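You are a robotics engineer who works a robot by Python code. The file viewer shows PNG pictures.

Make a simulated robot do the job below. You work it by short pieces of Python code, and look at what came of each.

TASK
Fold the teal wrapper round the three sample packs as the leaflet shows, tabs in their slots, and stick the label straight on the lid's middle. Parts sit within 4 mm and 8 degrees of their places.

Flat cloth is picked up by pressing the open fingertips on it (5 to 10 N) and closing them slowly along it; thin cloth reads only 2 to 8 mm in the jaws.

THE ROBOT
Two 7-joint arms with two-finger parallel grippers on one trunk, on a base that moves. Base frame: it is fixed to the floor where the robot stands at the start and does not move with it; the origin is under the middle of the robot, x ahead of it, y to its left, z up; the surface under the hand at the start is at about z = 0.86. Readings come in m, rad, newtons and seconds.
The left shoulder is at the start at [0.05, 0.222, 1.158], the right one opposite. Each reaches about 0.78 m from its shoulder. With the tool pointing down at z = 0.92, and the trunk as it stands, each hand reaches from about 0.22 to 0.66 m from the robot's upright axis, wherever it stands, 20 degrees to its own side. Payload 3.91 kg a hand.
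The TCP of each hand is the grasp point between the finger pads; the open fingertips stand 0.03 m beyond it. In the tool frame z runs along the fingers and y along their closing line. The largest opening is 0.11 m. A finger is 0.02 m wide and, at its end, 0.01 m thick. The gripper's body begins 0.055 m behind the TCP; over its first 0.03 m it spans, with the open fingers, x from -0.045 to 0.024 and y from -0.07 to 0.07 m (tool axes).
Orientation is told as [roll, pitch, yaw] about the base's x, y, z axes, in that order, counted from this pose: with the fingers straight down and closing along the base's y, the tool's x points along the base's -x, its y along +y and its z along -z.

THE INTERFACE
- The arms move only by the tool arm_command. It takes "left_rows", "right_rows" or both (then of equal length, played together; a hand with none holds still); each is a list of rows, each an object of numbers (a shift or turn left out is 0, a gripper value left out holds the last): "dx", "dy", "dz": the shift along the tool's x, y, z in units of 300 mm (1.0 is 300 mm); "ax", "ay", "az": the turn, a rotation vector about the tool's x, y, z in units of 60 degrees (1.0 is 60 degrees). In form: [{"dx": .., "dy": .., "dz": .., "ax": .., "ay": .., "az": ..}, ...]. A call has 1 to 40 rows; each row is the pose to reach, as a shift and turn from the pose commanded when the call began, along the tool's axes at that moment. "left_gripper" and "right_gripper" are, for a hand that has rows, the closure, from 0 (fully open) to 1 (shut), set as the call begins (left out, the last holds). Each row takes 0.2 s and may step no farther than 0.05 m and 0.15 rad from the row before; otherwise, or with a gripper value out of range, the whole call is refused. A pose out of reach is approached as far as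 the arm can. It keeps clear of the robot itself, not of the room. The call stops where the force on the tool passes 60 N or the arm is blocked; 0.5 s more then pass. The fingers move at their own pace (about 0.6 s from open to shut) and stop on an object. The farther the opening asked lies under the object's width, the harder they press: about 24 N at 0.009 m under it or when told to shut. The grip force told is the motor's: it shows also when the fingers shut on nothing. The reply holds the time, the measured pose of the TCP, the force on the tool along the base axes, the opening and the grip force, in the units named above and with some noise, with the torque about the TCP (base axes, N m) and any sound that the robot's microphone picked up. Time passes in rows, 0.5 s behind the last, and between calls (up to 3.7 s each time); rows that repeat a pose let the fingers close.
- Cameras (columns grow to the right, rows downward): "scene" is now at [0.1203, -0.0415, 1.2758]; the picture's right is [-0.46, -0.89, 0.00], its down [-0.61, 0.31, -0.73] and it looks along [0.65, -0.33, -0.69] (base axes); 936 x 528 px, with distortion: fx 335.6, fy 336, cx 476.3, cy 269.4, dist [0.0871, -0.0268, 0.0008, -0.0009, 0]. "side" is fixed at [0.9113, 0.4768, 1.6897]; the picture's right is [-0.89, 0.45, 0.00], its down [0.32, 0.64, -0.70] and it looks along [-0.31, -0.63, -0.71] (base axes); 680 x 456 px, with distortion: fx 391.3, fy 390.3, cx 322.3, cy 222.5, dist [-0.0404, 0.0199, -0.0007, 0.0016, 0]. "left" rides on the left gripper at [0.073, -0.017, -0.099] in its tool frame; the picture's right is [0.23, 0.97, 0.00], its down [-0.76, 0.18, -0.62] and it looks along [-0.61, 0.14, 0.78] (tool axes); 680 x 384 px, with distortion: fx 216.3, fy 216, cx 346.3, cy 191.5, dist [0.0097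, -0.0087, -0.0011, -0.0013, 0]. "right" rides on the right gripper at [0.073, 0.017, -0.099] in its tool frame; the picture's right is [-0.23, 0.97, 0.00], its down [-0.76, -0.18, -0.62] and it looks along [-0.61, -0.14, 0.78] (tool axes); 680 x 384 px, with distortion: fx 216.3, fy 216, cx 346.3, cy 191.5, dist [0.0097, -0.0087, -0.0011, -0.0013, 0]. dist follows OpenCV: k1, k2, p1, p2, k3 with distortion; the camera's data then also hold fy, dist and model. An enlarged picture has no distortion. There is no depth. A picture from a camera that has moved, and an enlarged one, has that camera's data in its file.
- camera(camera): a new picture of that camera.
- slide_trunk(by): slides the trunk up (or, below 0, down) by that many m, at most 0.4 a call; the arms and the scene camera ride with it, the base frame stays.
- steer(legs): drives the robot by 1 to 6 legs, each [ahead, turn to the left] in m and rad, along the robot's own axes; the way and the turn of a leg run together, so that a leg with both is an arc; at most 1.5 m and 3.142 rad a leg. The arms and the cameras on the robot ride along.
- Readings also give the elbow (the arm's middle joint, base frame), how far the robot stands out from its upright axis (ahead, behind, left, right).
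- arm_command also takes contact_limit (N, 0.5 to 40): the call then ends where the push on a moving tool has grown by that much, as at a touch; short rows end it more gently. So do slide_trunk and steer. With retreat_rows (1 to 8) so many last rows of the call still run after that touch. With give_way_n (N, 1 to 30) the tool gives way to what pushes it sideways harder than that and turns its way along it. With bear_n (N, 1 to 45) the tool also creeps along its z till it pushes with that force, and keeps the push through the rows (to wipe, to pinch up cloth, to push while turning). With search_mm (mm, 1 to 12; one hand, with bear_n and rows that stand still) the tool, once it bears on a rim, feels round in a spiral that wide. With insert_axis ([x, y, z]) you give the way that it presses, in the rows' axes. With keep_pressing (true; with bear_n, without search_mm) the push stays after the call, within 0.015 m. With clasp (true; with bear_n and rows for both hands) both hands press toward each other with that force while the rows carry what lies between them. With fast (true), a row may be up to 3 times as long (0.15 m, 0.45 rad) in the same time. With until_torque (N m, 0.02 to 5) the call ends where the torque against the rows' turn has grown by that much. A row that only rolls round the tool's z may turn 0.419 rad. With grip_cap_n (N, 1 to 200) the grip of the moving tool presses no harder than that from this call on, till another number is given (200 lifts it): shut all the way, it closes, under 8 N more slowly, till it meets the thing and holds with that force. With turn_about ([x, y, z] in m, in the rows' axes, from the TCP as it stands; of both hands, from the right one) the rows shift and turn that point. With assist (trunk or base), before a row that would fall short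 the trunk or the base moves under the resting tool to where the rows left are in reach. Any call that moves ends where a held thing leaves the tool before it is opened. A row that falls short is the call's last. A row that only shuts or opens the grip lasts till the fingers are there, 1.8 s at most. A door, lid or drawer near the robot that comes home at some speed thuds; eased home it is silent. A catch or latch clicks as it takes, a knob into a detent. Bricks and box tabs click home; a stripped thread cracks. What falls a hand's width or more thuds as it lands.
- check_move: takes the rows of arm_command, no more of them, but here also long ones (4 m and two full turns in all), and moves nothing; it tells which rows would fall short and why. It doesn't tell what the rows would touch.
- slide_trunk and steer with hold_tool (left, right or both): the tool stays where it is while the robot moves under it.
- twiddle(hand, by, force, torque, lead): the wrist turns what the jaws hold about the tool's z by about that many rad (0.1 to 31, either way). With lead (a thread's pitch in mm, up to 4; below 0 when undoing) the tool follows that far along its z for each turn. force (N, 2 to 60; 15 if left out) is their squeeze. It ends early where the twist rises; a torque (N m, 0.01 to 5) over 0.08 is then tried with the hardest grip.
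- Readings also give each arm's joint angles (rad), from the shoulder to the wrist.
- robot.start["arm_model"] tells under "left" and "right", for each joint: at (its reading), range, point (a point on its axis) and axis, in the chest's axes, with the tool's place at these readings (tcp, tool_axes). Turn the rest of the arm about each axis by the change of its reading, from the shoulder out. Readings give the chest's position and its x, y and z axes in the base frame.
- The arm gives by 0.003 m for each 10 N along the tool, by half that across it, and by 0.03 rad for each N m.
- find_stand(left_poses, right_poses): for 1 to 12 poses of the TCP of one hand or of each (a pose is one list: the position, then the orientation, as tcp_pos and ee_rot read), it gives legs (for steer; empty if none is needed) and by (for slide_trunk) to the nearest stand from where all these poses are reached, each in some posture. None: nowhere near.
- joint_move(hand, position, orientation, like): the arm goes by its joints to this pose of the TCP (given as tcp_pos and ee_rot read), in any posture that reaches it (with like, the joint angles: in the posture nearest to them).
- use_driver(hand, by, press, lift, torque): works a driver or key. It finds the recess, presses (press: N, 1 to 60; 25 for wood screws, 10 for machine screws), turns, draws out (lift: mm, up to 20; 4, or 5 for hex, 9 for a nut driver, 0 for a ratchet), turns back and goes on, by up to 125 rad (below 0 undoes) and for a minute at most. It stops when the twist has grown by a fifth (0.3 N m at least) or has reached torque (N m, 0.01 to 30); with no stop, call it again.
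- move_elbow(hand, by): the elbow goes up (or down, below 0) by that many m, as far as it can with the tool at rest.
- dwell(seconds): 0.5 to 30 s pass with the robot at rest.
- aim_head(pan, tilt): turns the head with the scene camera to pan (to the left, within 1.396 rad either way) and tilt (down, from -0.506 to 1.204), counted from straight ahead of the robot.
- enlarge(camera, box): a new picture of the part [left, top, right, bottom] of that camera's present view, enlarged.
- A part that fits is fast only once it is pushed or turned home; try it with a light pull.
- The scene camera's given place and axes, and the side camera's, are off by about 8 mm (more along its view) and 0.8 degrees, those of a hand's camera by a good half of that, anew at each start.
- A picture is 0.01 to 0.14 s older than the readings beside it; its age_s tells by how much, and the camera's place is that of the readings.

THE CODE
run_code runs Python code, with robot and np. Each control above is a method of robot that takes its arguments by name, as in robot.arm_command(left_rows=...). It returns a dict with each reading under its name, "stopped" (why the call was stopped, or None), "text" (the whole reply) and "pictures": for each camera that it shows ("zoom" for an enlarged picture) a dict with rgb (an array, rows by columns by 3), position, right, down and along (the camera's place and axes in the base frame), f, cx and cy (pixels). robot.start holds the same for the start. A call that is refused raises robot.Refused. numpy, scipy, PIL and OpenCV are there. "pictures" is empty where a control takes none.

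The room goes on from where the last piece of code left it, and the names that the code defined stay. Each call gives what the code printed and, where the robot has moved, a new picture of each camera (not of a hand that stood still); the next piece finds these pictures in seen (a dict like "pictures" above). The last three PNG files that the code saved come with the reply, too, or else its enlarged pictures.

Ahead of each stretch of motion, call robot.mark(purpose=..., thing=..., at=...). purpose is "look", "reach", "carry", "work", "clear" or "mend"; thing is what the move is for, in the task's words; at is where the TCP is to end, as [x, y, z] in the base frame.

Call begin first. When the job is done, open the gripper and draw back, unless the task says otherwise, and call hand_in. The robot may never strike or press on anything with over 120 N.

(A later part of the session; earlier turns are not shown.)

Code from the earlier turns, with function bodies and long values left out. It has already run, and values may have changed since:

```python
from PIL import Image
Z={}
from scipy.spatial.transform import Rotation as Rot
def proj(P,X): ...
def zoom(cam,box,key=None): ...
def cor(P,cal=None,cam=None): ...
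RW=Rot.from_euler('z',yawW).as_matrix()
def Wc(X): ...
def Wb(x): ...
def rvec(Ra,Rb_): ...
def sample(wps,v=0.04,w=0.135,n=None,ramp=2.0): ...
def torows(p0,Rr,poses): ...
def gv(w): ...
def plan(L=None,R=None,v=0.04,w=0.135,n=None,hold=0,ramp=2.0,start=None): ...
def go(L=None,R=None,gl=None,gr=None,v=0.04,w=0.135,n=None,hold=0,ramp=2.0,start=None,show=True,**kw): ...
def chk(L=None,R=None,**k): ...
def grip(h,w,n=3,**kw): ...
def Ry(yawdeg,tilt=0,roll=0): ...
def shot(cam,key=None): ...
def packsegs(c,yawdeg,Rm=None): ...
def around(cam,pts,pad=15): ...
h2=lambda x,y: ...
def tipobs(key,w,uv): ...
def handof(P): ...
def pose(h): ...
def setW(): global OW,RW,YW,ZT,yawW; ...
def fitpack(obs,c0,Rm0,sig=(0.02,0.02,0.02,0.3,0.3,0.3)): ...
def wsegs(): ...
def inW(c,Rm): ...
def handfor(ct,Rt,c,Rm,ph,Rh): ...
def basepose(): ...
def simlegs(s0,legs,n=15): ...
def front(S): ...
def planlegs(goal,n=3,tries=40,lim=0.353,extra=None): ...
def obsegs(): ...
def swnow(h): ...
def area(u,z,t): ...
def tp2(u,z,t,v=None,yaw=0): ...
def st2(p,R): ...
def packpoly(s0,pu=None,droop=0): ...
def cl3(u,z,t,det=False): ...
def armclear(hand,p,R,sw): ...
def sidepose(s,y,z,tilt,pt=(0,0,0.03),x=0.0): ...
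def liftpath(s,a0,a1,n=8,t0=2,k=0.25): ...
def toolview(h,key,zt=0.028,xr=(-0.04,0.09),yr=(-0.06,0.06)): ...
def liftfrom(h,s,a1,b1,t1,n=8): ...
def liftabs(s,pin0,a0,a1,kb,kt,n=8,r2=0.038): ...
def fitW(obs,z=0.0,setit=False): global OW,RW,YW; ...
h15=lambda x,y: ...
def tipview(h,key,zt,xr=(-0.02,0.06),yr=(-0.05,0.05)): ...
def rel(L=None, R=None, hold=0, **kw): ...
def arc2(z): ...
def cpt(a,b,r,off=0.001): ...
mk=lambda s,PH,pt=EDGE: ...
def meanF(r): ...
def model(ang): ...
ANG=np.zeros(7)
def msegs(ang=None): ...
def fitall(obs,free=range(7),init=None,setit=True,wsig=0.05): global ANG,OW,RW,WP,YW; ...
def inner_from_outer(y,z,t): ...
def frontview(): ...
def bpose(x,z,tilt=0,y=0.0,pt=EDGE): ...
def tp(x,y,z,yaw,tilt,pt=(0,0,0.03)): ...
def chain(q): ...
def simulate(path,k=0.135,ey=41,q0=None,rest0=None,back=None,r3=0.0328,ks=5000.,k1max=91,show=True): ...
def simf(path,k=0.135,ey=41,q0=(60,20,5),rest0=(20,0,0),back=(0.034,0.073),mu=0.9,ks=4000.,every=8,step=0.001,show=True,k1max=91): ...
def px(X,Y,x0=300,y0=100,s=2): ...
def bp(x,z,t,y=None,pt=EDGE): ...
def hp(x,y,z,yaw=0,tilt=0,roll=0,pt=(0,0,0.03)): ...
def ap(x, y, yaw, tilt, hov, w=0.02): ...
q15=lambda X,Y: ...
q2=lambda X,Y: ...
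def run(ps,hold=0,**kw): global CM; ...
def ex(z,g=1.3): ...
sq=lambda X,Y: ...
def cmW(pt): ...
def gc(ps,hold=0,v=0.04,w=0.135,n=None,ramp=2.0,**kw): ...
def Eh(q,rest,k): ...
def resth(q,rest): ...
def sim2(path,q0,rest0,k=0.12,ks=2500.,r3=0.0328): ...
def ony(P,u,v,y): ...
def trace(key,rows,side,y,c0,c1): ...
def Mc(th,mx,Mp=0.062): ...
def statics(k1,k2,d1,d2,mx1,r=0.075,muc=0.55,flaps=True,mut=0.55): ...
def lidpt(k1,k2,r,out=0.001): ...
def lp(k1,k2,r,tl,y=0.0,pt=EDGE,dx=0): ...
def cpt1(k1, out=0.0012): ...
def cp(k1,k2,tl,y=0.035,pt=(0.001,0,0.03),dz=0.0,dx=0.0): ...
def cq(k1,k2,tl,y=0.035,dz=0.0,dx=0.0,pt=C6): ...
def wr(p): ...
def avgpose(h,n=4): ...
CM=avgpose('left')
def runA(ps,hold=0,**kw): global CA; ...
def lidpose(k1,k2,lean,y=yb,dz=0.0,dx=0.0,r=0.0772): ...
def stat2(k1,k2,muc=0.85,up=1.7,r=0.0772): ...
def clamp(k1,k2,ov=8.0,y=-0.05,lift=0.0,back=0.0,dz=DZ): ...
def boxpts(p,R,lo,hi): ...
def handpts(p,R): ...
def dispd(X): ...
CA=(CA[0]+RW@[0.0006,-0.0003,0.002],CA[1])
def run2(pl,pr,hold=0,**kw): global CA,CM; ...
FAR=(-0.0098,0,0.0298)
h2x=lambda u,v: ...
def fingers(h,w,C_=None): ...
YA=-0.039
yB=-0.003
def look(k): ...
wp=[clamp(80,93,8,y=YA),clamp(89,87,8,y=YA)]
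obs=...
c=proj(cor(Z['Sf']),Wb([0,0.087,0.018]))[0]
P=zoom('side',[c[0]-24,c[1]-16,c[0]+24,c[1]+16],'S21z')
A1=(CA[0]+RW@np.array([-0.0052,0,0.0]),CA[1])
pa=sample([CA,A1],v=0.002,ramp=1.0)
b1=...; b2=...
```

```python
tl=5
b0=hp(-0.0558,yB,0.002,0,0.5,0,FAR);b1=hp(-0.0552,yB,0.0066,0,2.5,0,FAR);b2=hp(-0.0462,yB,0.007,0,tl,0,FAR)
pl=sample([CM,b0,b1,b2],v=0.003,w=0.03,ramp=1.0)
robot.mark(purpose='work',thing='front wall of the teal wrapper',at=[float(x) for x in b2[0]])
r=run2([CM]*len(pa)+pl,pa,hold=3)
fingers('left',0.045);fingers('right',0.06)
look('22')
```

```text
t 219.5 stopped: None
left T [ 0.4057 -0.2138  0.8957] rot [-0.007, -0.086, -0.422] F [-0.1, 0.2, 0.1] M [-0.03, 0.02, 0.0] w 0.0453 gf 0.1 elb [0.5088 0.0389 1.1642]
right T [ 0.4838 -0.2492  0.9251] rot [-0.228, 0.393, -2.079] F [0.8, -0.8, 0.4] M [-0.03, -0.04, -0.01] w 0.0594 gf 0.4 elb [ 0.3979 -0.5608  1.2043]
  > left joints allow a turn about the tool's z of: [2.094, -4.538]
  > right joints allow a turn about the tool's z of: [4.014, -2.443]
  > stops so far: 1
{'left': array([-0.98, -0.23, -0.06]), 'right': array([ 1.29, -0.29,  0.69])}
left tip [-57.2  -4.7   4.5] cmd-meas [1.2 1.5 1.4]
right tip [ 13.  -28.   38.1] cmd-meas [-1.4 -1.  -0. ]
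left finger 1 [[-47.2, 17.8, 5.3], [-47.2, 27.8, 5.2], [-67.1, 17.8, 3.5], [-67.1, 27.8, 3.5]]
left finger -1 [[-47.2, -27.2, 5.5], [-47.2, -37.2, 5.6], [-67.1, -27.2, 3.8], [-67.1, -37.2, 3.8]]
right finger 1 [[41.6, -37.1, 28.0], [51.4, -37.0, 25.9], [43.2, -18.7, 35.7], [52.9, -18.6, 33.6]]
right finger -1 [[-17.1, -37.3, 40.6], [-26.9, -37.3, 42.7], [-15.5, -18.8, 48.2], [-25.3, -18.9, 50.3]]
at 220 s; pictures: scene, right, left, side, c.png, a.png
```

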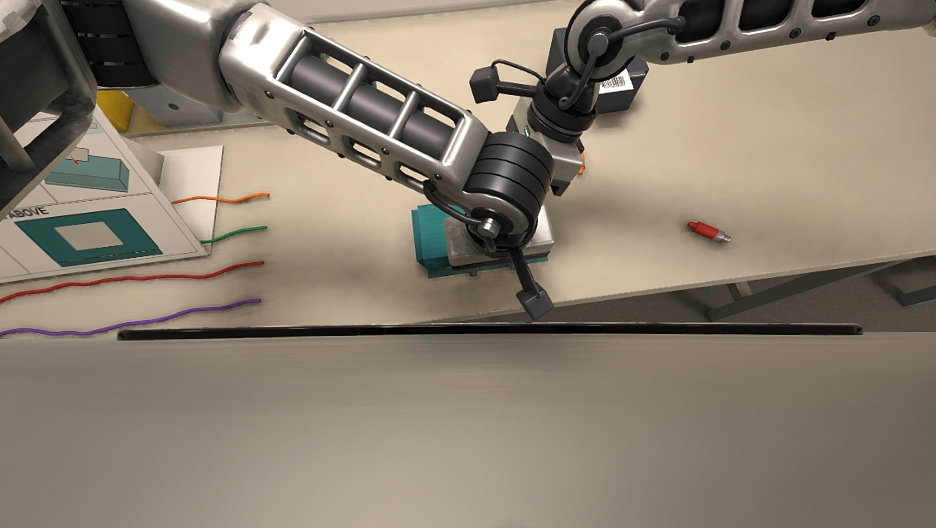

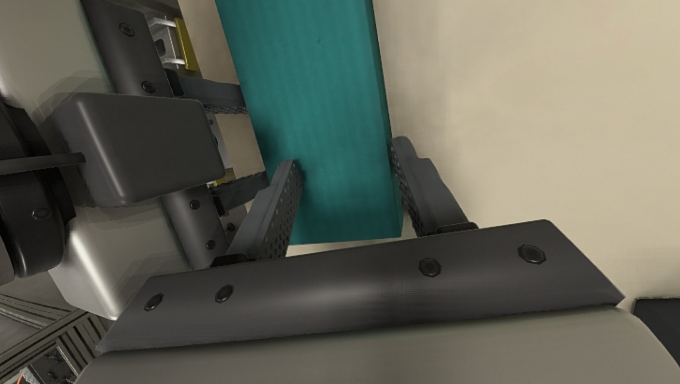

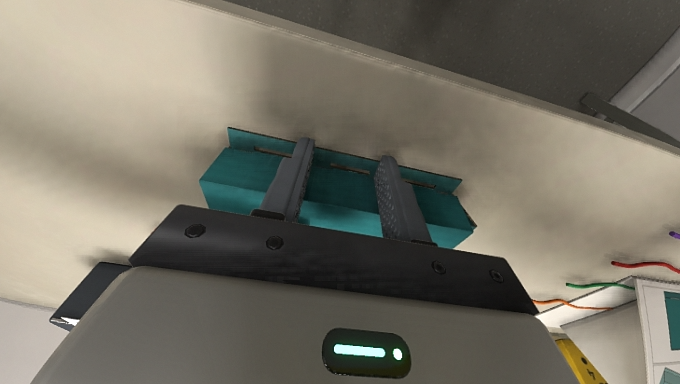

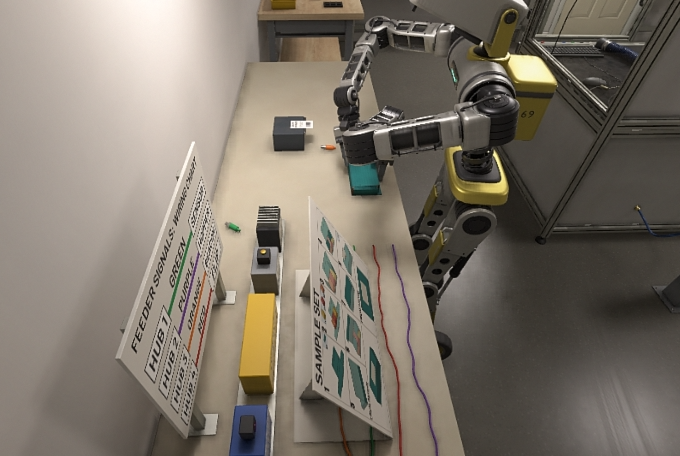

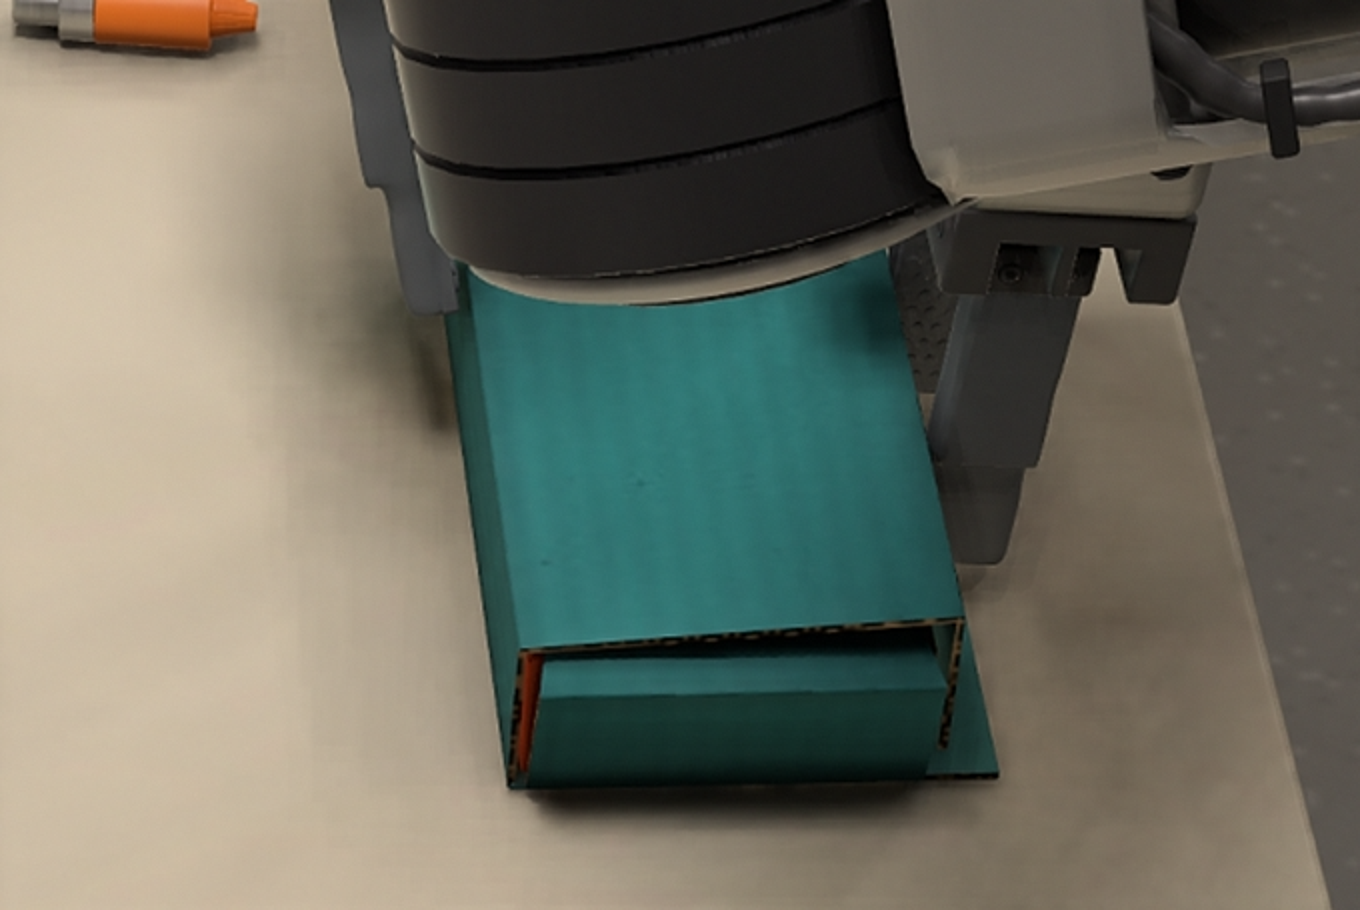

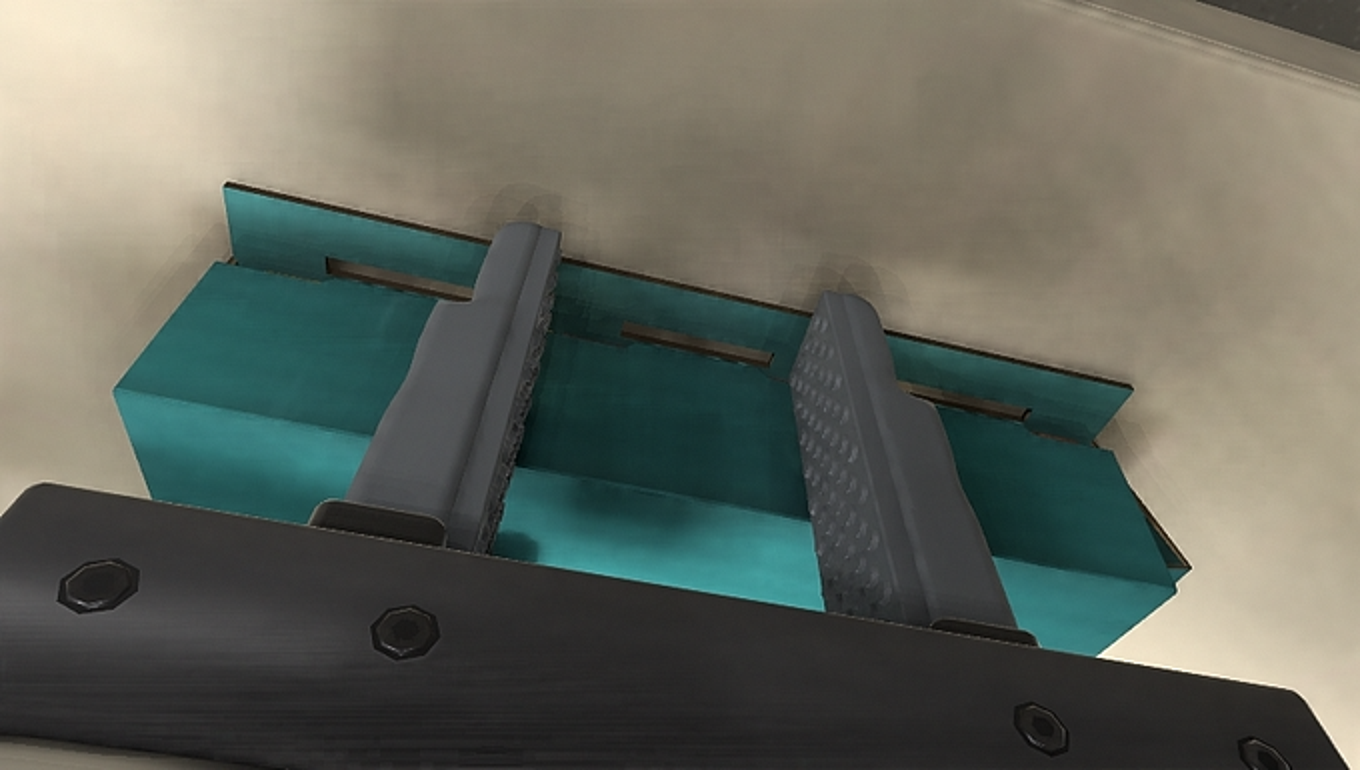

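```python
obs={'L22':{'frontR':h2x(223,186),'frontL':h2x(1133,388),'cLfo':h2x(1191,568),'k3Ro':h2x(216,262),'k3Lo':h2x(1113,452),'k2Ro':h2x(114,388),'k2Lo':h2x(1176,591)},
'S22':{'k1Lo':h2x(519,649),'k2Lo':h2x(965,617),'k3Lo':h2x(948,747),'frontL':h2x(999,773),'cLfo':h2x(947,688),'cLbo':h2x(540,698)}}
fitall({'L22':obs['L22']},free=[0,4,5,6],init={4:88,5:89,6:90},setit=False)
fitall({'S22':obs['S22']},free=[0,4,5,6],init={4:88,5:89,6:90},setit=False)
fitall(obs,free=[0,4,5,6],init={4:88,5:89,6:90})
print(chain(np.radians(ANG[4:]))*1e3)
fingers('left',0.045);fingers('left',0.045,CM);fingers('right',0.06)
c=proj(cor(Z['Sf']),Wb([0,0.087,0.018]))[0]
P=zoom('side',[c[0]-24,c[1]-16,c[0]+24,c[1]+16],'S22z');Image.fromarray(P['rgb']).resize((P['rgb'].shape[1]*2,P['rgb'].shape[0]*2),Image.BICUBIC).save('c.png')
P=zoom('left',[300,135,400,192],'L22z');Image.fromarray(np.clip(P['rgb']*1.6,0,255).astype(np.uint8)).resize((P['rgb'].shape[1]*2,P['rgb'].shape[0]*2),Image.BICUBIC).save('a.png')
P=zoom('scene',[400,190,580,295],'C22');Image.fromarray(P['rgb']).save('b.png')
```

```text
shift [-45.1 -27.8] yaw 8.6 ang [77.4 86.5 89.6 91.7 87.7 89.8 92.6] res [-2.2, -0.2, 2.9, 1.6, 0.1, 1.8, -0.6, 0.0, -0.2, -0.1, 0.1, 0.7, 0.2, -0.8]
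shift [-43.1 -26.7] yaw 8.79 ang [74.3 86.5 89.6 91.7 90.3 86.1 94.3] res [-0.8, 0.1, 0.8, -0.2, 0.0, 0.2, -0.2, -0.1, 0.3, -0.0, -0.1, 0.0]
shift [-44.1 -27.8] yaw 8.4 ang [73.7 86.5 89.6 91.7 89.4 87.8 93. ] res [-1.7, 1.5, 1.2, 3.9, 2.3, 3.5, -1.0, -0.2, -0.3, 1.0, -0.8, 0.3, 0.4, 0.2, -0.8, -2.0, 0.7, 1.3, 0.4, 1.6, 1.1, -1.2, 1.6, -0.5, 1.1, -1.4]
[[ 42.6     -1.    ]
 [ 42.9509  34.3983]
 [-42.4507  38.4997]
 [-42.2869   5.7001]]
left finger 1 [[-44.8, 16.8, 5.3], [-44.9, 26.8, 5.2], [-64.7, 16.6, 3.5], [-64.8, 26.6, 3.5]]
left finger -1 [[-44.4, -28.2, 5.5], [-44.3, -38.2, 5.6], [-64.3, -28.4, 3.8], [-64.3, -38.4, 3.8]]
left finger 1 [[-43.6, 18.5, 6.8], [-43.7, 28.5, 6.8], [-63.5, 18.3, 5.1], [-63.6, 28.3, 5.1]]
left finger -1 [[-43.2, -26.5, 6.8], [-43.1, -36.5, 6.8], [-63.1, -26.7, 5.1], [-63.1, -36.7, 5.1]]
right finger 1 [[44.4, -37.3, 28.0], [54.2, -37.2, 25.9], [45.9, -18.9, 35.7], [55.6, -18.8, 33.6]]
right finger -1 [[-14.2, -38.0, 40.6], [-24.0, -38.1, 42.7], [-12.8, -19.6, 48.2], [-22.6, -19.7, 50.3]]
at 220 s; pictures: c.png, a.png, b.png
```

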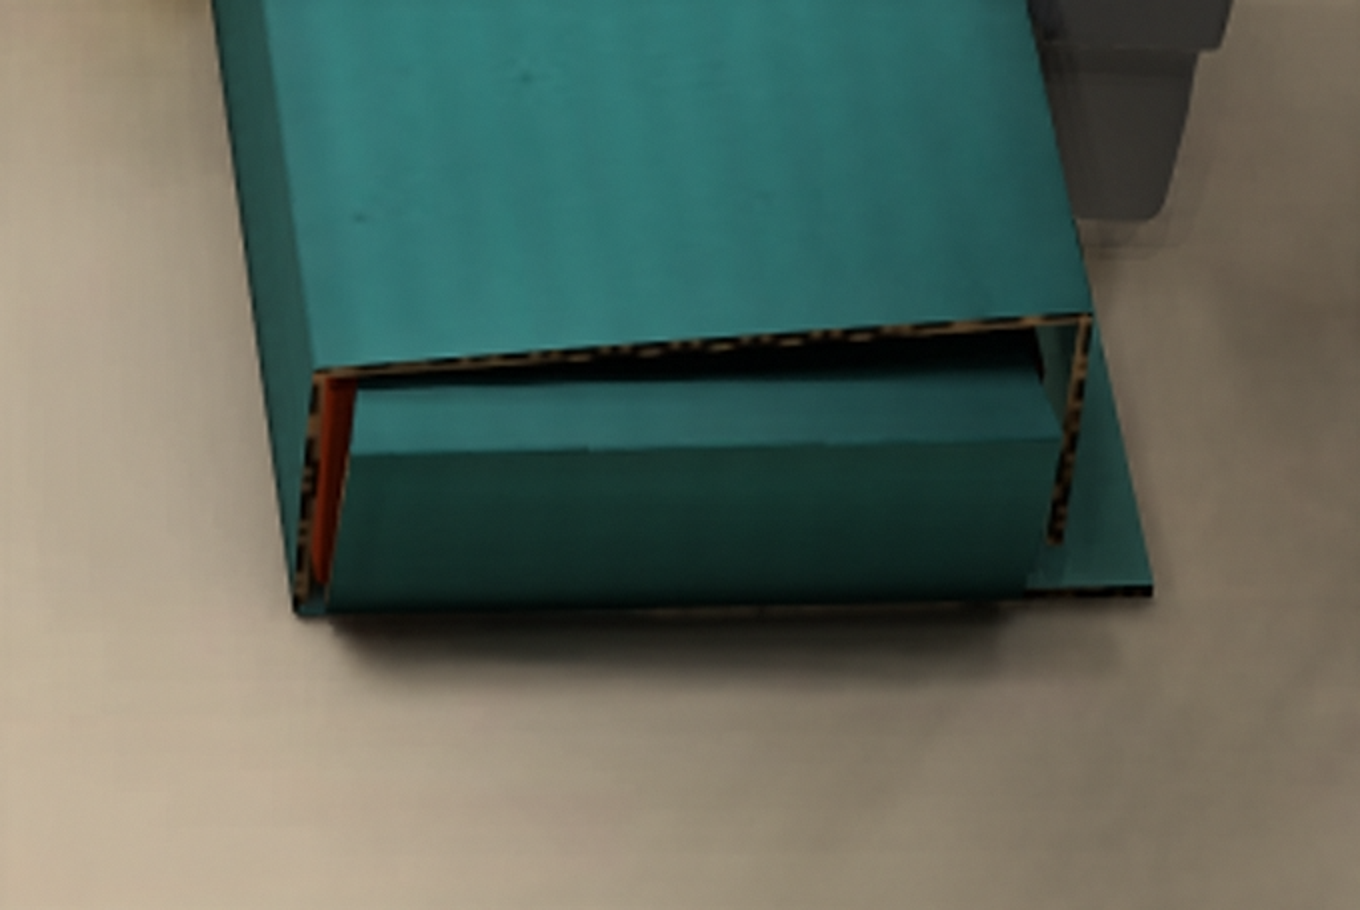

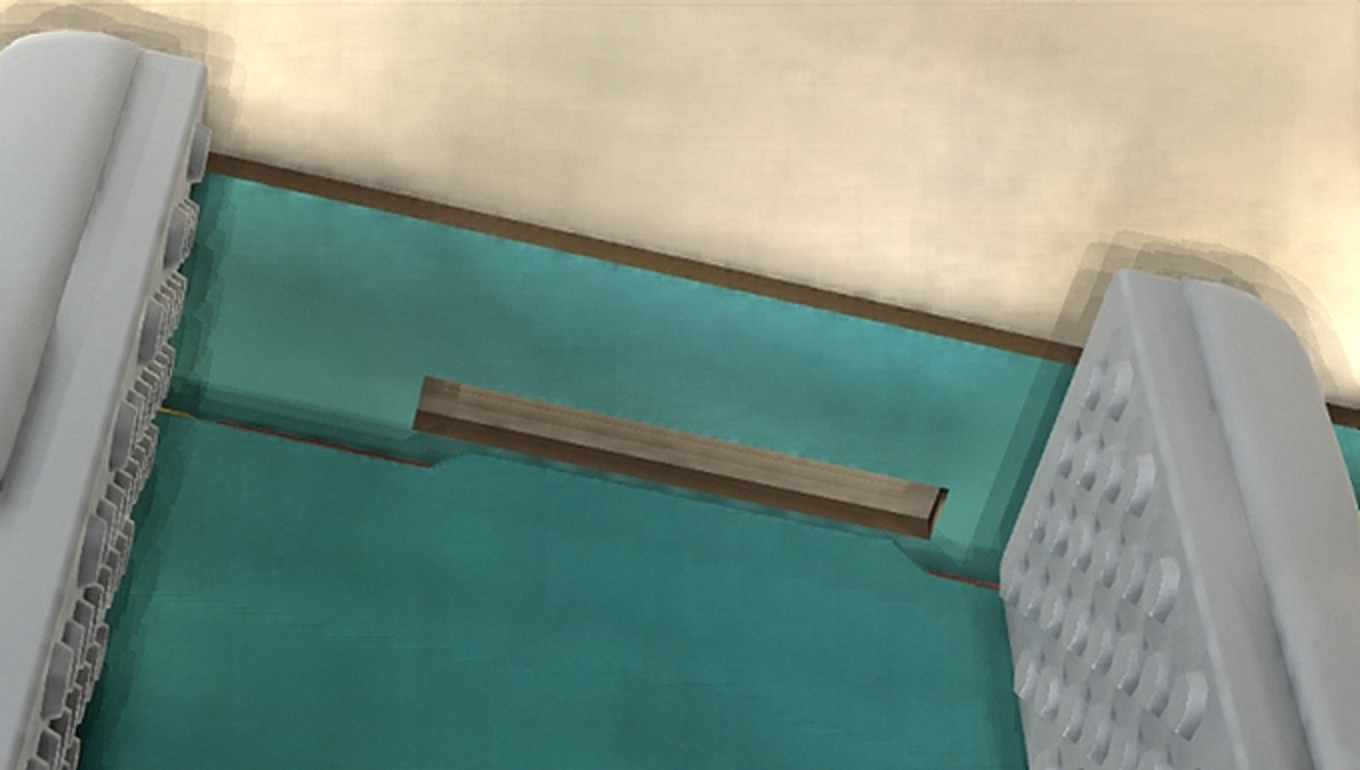

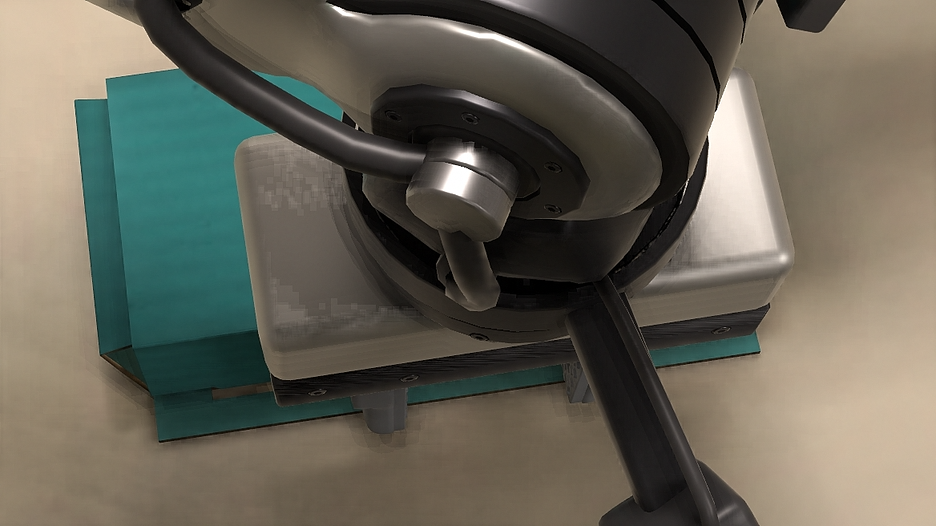

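```python
def rotabout(C_,X,ax,deg):
    Q=Rot.from_rotvec(np.radians(deg)*np.array(ax)).as_matrix();return (X+Q@(C_[0]-X),Q@C_[1])
Xr=CA[0]+CA[1]@np.array([-0.01,0.03,0.03])
A2=rotabout(CA,Xr,RW[:,1],-2.2);A2=(A2[0]+np.array([0,0,-0.0022]),A2[1])
fingers('right',0.06,CA);fingers('right',0.06,A2)
B2=(CM[0]+RW@np.array([-0.0013,0,0]),CM[1])
pa=[CA,CA]+sample([CA,A2],v=0.0012,w=0.02,ramp=1.0)
robot.mark(purpose='work',thing='tabs into their slots',at=[float(x) for x in A2[0]])
r=run2([B2],pa,hold=3,contact_limit=9)
fingers('left',0.045);fingers('right',0.06)
look('23')
P=zoom('left',[300,135,400,192],'L23z');Image.fromarray(np.clip(P['rgb']*1.6,0,255).astype(np.uint8)).resize((P['rgb'].shape[1]*2,P['rgb'].shape[0]*2),Image.BICUBIC).save('b.png')
```

```text
right finger 1 [[43.1, -38.3, 28.0], [52.9, -38.2, 25.9], [44.5, -19.9, 35.7], [54.3, -19.8, 33.6]]
right finger -1 [[-15.6, -39.1, 40.5], [-25.3, -39.3, 42.6], [-14.2, -20.7, 48.1], [-24.0, -20.8, 50.2]]
right finger 1 [[43.1, -38.3, 25.8], [53.0, -38.2, 24.1], [44.2, -19.9, 33.5], [54.1, -19.8, 31.8]]
right finger -1 [[-16.0, -39.1, 36.0], [-25.8, -39.3, 37.7], [-14.9, -20.7, 43.7], [-24.8, -20.8, 45.4]]
t 221.5 stopped: None
left T [ 0.4045 -0.2142  0.8949] rot [-0.007, -0.086, -0.422] F [-0.6, 1.0, 0.6] M [0.03, 0.04, 0.0] w 0.0453 gf 0.0 elb [0.5095 0.0385 1.162 ]
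right T [ 0.4815 -0.2509  0.9219] rot [-0.189, 0.392, -2.063] F [-0.3, -1.0, 3.6] M [0.05, 0.02, 0.01] w 0.0594 gf 0.8 elb [ 0.3933 -0.5619  1.2066]
  > left joints allow a turn about the tool's z of: [2.094, -4.538]
  > right joints allow a turn about the tool's z of: [4.014, -2.443]
  > heard: click, click, click
  > stops so far: 1
{'left': array([-0.25, -0.37, -0.21]), 'right': array([ 0.73, -0.56,  3.01])}
left tip [-55.6  -4.1   5. ] cmd-meas [ 1.  -0.1  1. ]
right tip [ 14.1 -28.3  35.8] cmd-meas [-0.  -1.3 -1.1]
left finger 1 [[-45.8, 18.4, 5.8], [-45.9, 28.4, 5.7], [-65.8, 18.3, 4.0], [-65.8, 28.3, 4.0]]
left finger -1 [[-45.5, -26.6, 6.0], [-45.4, -36.6, 6.0], [-65.4, -26.7, 4.2], [-65.3, -36.7, 4.2]]
right finger 1 [[43.0, -37.3, 26.8], [52.9, -37.2, 25.0], [44.2, -18.8, 34.4], [54.0, -18.7, 32.6]]
right finger -1 [[-16.1, -37.8, 37.3], [-25.9, -37.9, 39.0], [-14.9, -19.3, 44.9], [-24.7, -19.4, 46.6]]
at 222 s; pictures: scene, side, c.png, a.png, b.png
```

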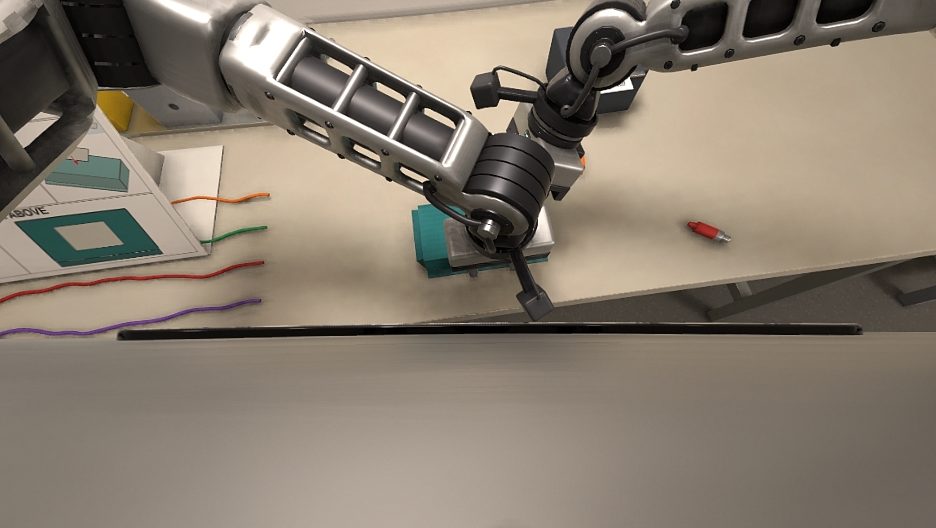

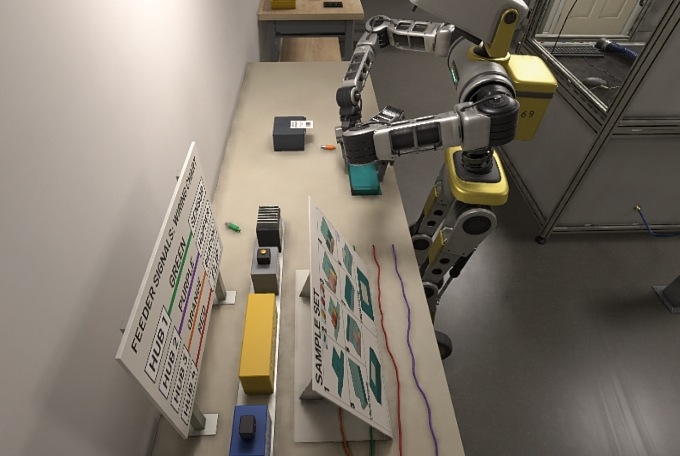

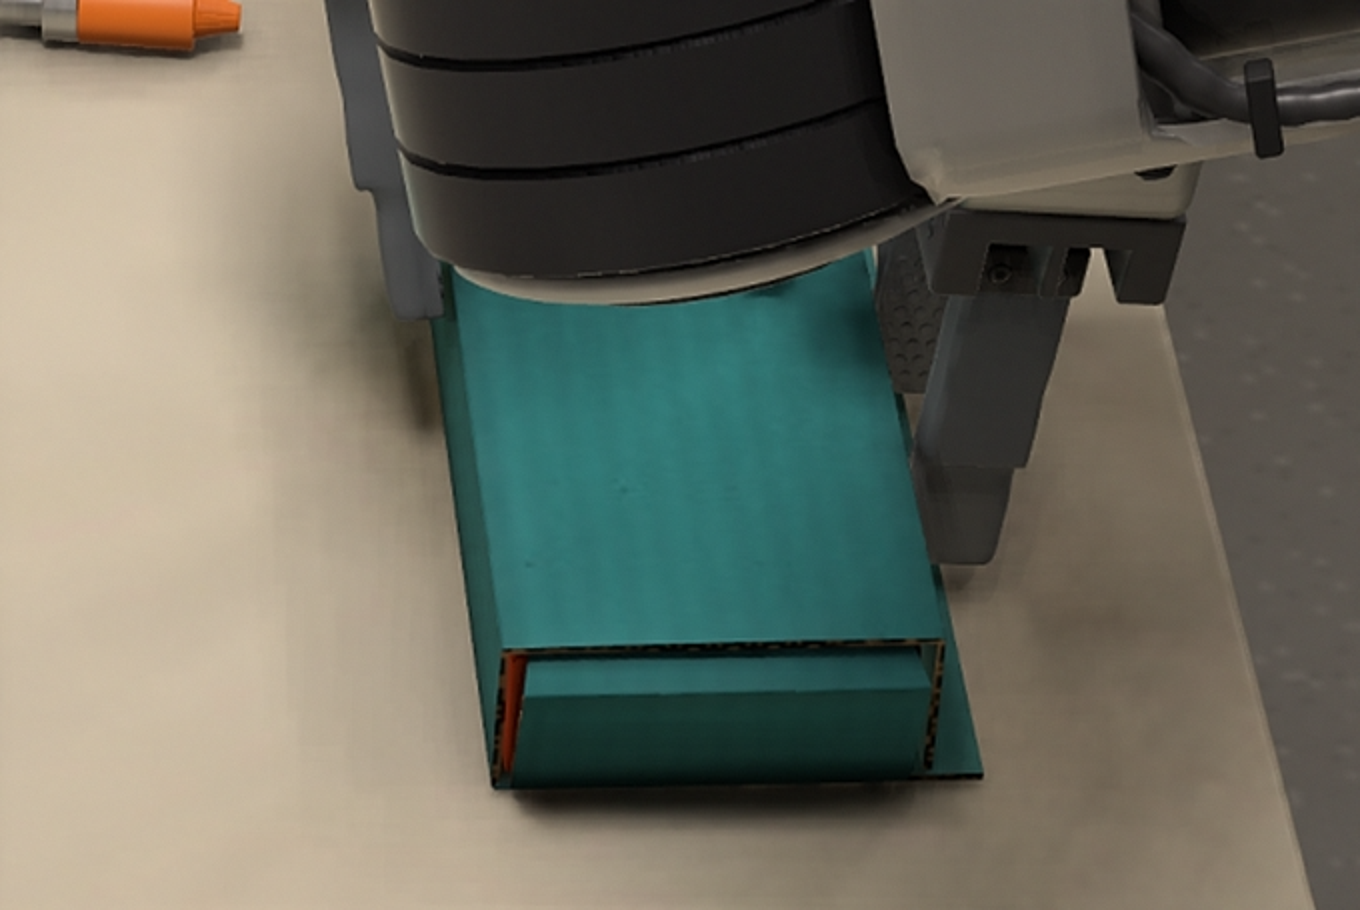

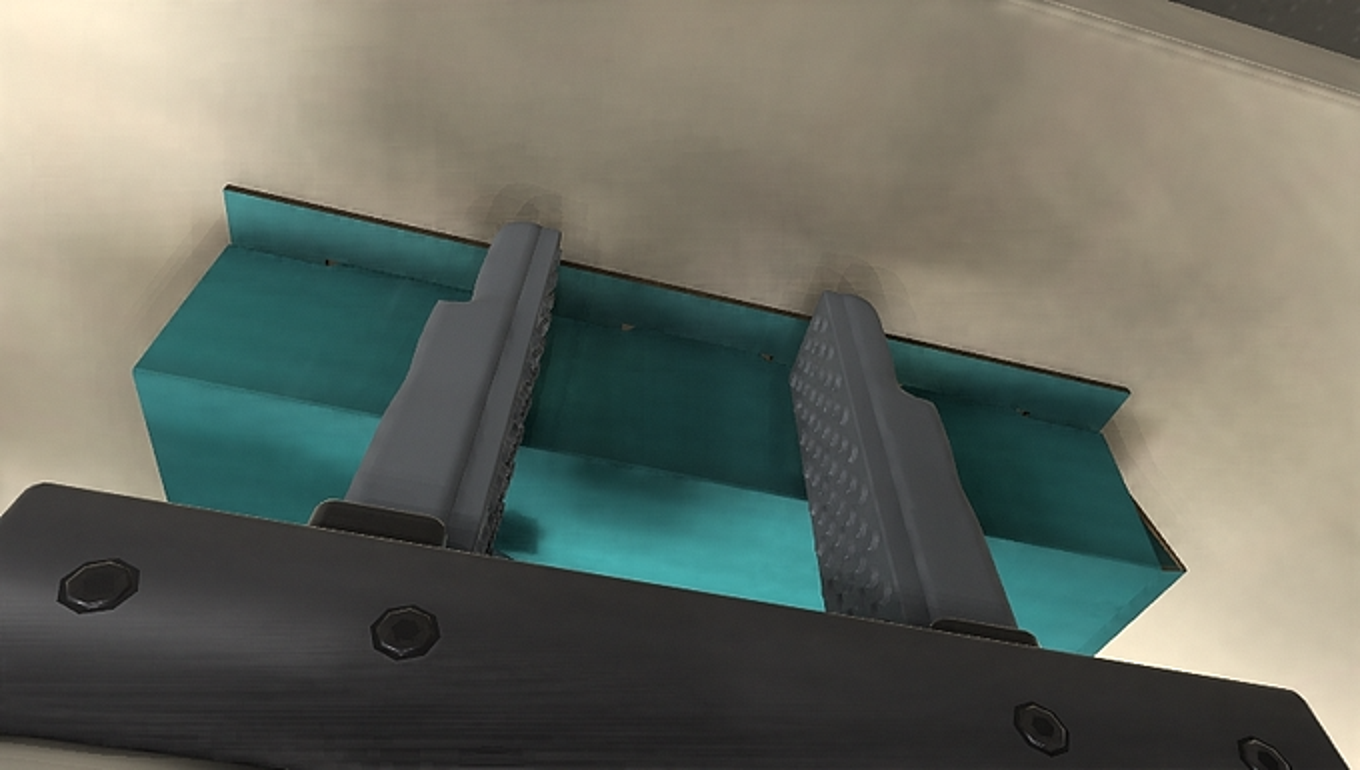

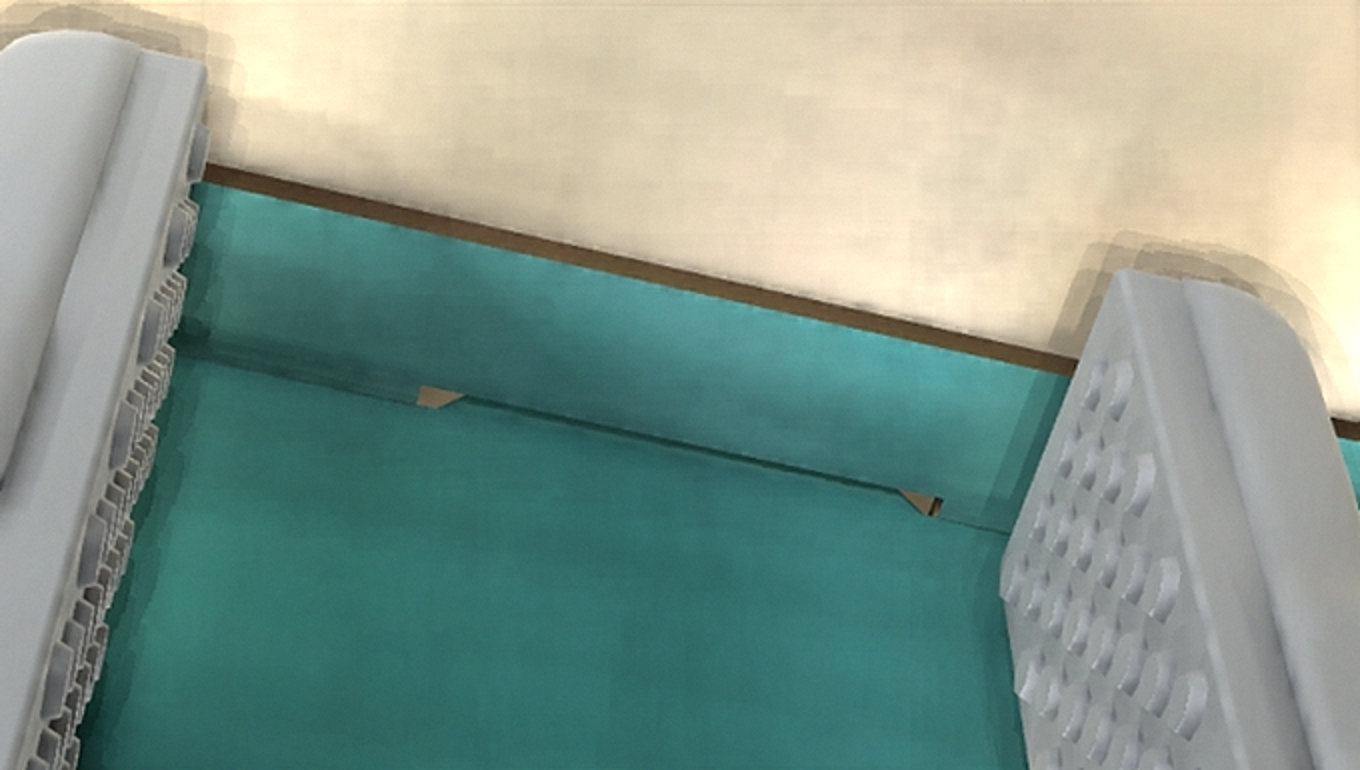

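```python
c=proj(cor(Z['Sf']),Wb([0,0.03,0.025]))[0]
obs={'L23':{'frontR':h2x(224,189),'frontL':h2x(1130,392),'cLfo':h2x(1186,571),'k3Ro':h2x(229,245),'k3Lo':h2x(1103,433),'k2Ro':h2x(133,369),'k2Lo':h2x(1160,570)},
'S23':{'k1Lo':h2x(502,649),'k2Lo':h2x(944,638),'k3Lo':h2x(932,768),'frontL':h2x(983,773),'cLfo':h2x(931,687),'cLbo':h2x(524,697)}}
fitall({'L23':obs['L23']},free=[0,4,5,6],init={4:90,5:90,6:90},setit=False)
fitall({'S23':obs['S23']},free=[0,4,5,6],init={4:90,5:90,6:90},setit=False)
fitall(obs,free=[0,4,5,6],init={4:90,5:90,6:90})
print(chain(np.radians(ANG[4:]))*1e3)
LI=(0,0.0225,0.0298)
for ro in(28,-28):
    q=hp(-0.008,0.104,0.0267,0,0,ro,LI);fingers('left',0.045,q);print(Wc(q[0]))
```

```text
shift [-45.3 -26.3] yaw 8.45 ang [77.  86.5 89.6 91.7 87.7 93.  87.6] res [-1.8, -0.1, 2.0, 1.1, 0.1, 1.2, -0.8, -0.1, 0.1, 0.5, 0.4, 0.5, 0.1, -0.9]
shift [-43.2 -26.7] yaw 8.84 ang [74.6 86.5 89.6 91.7 89.6 90.4 89.2] res [-1.2, 0.0, 1.3, 0.2, 0.0, 0.0, -0.3, -0.3, 0.3, -0.1, -0.0, 0.1]
shift [-44.6 -26.5] yaw 8.25 ang [75.2 86.5 89.6 91.7 88.9 91.5 88.2] res [-2.0, 0.7, 0.3, 2.8, 0.1, 2.5, -1.9, -0.1, -0.4, 1.9, -1.3, 0.4, -0.1, 0.4, -1.1, -0.0, 1.6, 2.6, 1.2, 2.4, 1.3, 1.3, 1.5, 0.5, 0.9, -0.7]
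[[ 42.6     -1.    ]
 [ 43.2563  34.3939]
 [-42.2414  33.7682]
 [-43.0032   0.977 ]]
left finger 1 [[2.0, 104.1, 26.5], [2.0, 112.9, 31.2], [-18.0, 104.1, 26.5], [-18.0, 112.9, 31.2]]
left finger -1 [[2.0, 64.4, 5.4], [2.0, 55.5, 0.7], [-18.0, 64.4, 5.4], [-18.0, 55.5, 0.7]]
[-0.008   0.0701  0.0424]
left finger 1 [[2.0, 103.9, 26.5], [2.0, 112.7, 21.8], [-18.0, 103.9, 26.5], [-18.0, 112.7, 21.8]]
left finger -1 [[2.0, 64.2, 47.6], [2.0, 55.3, 52.3], [-18.0, 64.2, 47.6], [-18.0, 55.3, 52.3]]
[-0.008   0.0981  0.0636]
at 222 s; pictures: none, as the robot has not moved
```

```python
def fpts(C_,w):
    p,R=C_;L=[(x,s*y,z) for s in(1,-1) for x in(-.0105,.0105) for y,z in((w/2,.03),(w/2+.01,.03),(w/2,.005),(w/2+.016,.005),(w/2,-.04),(w/2+.02,-.04))]
    return np.array([Wc(p+R@np.array(q)) for q in L])
def boxd(P,yl=0.098,yr=-0.088):
    lo=np.array([-.0442,yr,-1]);hi=np.array([.0442,yl,.0372]);return np.linalg.norm(np.maximum(0,np.maximum(lo-P,P-hi)),axis=1).min()
RO=-28
wp=[hp(-0.062,0.003,0.018,0,5,-2),hp(-0.058,0.045,0.052,0,4,-12),hp(-0.030,0.080,0.060,0,2,-21),hp(-0.008,0.110,0.040,0,0,RO,LI),hp(-0.008,0.101,0.0267,0,0,RO,LI)]
pl=sample([CM]+wp,v=0.022,w=0.12)
print(len(pl),[round(boxd(fpts(q,0.045))*1e3,1) for q in pl])
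end=hp(-0.008,0.0852,0.0272,0,0,RO,LI)
pl2=sample([wp[-1],end],v=0.003,ramp=1.0)
print(robot.check_move(left_rows=torows(*CM,pl+pl2))['text'])
print([np.round(armclear('left',*q,swnow('left'))[3],3) for q in wp])
print([ (Wc(p+R@np.array(LI))*1e3).round(0).tolist() for p,R in pl])
```

```text
10 [np.float64(2.3), np.float64(8.5), np.float64(9.8), np.float64(8.5), np.float64(10.1), np.float64(12.0), np.float64(14.7), np.float64(13.3), np.float64(6.5), np.float64(2.9)]
every row is in reach
[np.float64(0.174), np.float64(0.144), np.float64(0.18), np.float64(0.179), np.float64(0.173)]
[[-57.0, 19.0, 10.0], [-63.0, 28.0, 20.0], [-64.0, 43.0, 33.0], [-61.0, 58.0, 44.0], [-54.0, 75.0, 49.0], [-43.0, 91.0, 52.0], [-27.0, 103.0, 52.0], [-10.0, 110.0, 44.0], [-7.0, 105.0, 31.0], [-8.0, 101.0, 27.0]]
at 222 s; pictures: scene, side
```

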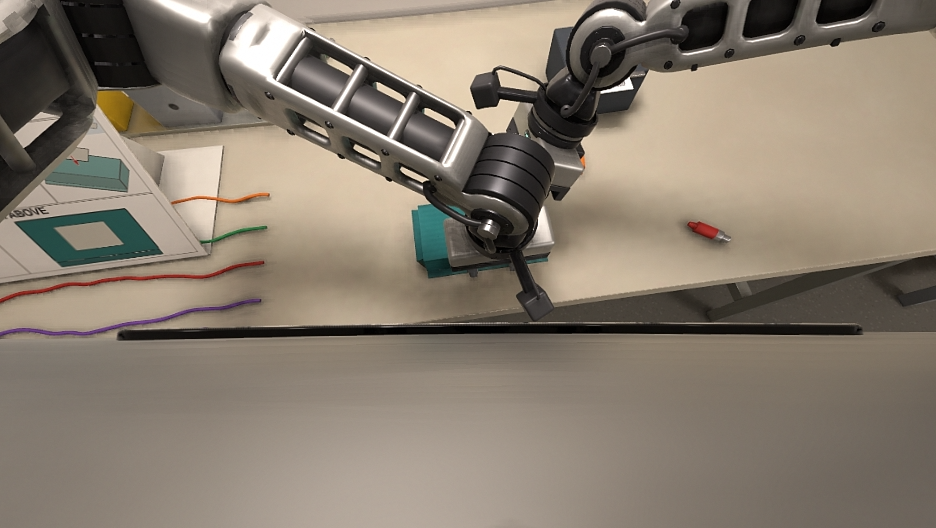

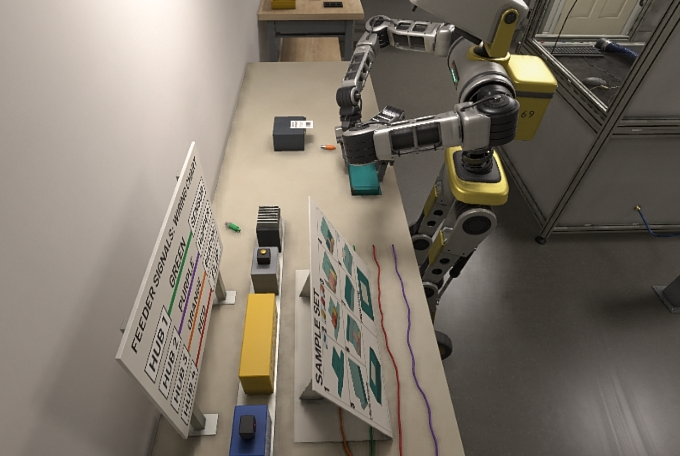

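```python
wp=[hp(-0.065,0.002,0.018,0,5,-2),hp(-0.062,0.045,0.055,0,4,-12),hp(-0.030,0.082,0.063,0,2,-21),hp(-0.008,0.112,0.042,0,0,RO,LI),hp(-0.008,0.102,0.0267,0,0,RO,LI)]
pl=sample([CM]+wp,v=0.016,w=0.10)
print(len(pl),[round(float(boxd(fpts(q,0.045)))*1e3,1) for q in pl])
pl2=sample([wp[-1],end],v=0.003,ramp=1.0)
t=robot.check_move(left_rows=torows(*CM,pl+pl2))['text'];print(t)
if t.startswith('every'):
    robot.mark(purpose='reach',thing='left side wall of the teal wrapper',at=[float(x) for x in wp[-1][0]])
    r=run(pl)
    if r['stopped'] is None:
        robot.mark(purpose='work',thing='left side wall of the teal wrapper',at=[float(x) for x in end[0]])
        r=run(pl2,hold=3,contact_limit=7)
fingers('left',0.045);fingers('right',0.06)
look('24')
P=zoom('scene',[400,190,580,295],'C24');Image.fromarray(P['rgb']).save('b.png')
```

```text
14 [2.0, 9.1, 12.8, 13.3, 12.7, 13.8, 13.5, 14.4, 17.0, 18.1, 17.0, 13.1, 6.4, 3.9]
every row is in reach
t 224.8 stopped: None
left T [ 0.4526 -0.1131  0.9232] rot [-0.487, 0.002, -0.436] F [0.7, -0.7, -0.1] M [0.02, -0.01, 0.03] w 0.0453 gf 0.1 elb [0.4452 0.248  1.1868]
  > left joints allow a turn about the tool's z of: [1.92, -5.585]
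  > stops so far: 1
{}
L,R finger [array([-18.6, 103. ,  24.9]), array([-18.6,  57.9,  48.7])] cmd-meas [0.7 1.9 0.7]
t 226.9 stopped: None
left T [ 0.4537 -0.1299  0.9232] rot [-0.49, 0.002, -0.434] F [2.5, 1.4, 0.1] M [0.04, -0.05, -0.01] w 0.0455 gf 1.5 elb [0.4533 0.236  1.1853]
  > left joints allow a turn about the tool's z of: [2.094, -5.411]
  > stops so far: 1
{'left': array([0.4 , 2.06, 0.02]), 'right': array([ 0.34, -0.82,  3.17])}
L,R finger [array([-18.5,  87.3,  24.5]), array([-18.4,  42.3,  48.4])] cmd-meas [0.6 0.7 1.6]
left finger 1 [[1.3, 84.4, 25.4], [1.3, 93.2, 20.7], [-18.7, 84.4, 25.4], [-18.7, 93.2, 20.7]]
left finger -1 [[1.4, 44.7, 46.6], [1.4, 35.8, 51.3], [-18.6, 44.7, 46.6], [-18.6, 35.8, 51.3]]
right finger 1 [[43.3, -38.6, 26.8], [53.1, -38.4, 25.1], [44.5, -20.1, 34.4], [54.3, -20.0, 32.7]]
right finger -1 [[-15.8, -39.2, 37.4], [-25.6, -39.3, 39.1], [-14.6, -20.8, 45.0], [-24.5, -20.9, 46.7]]
at 227 s; pictures: scene, left, side, c.png, a.png, b.png
```

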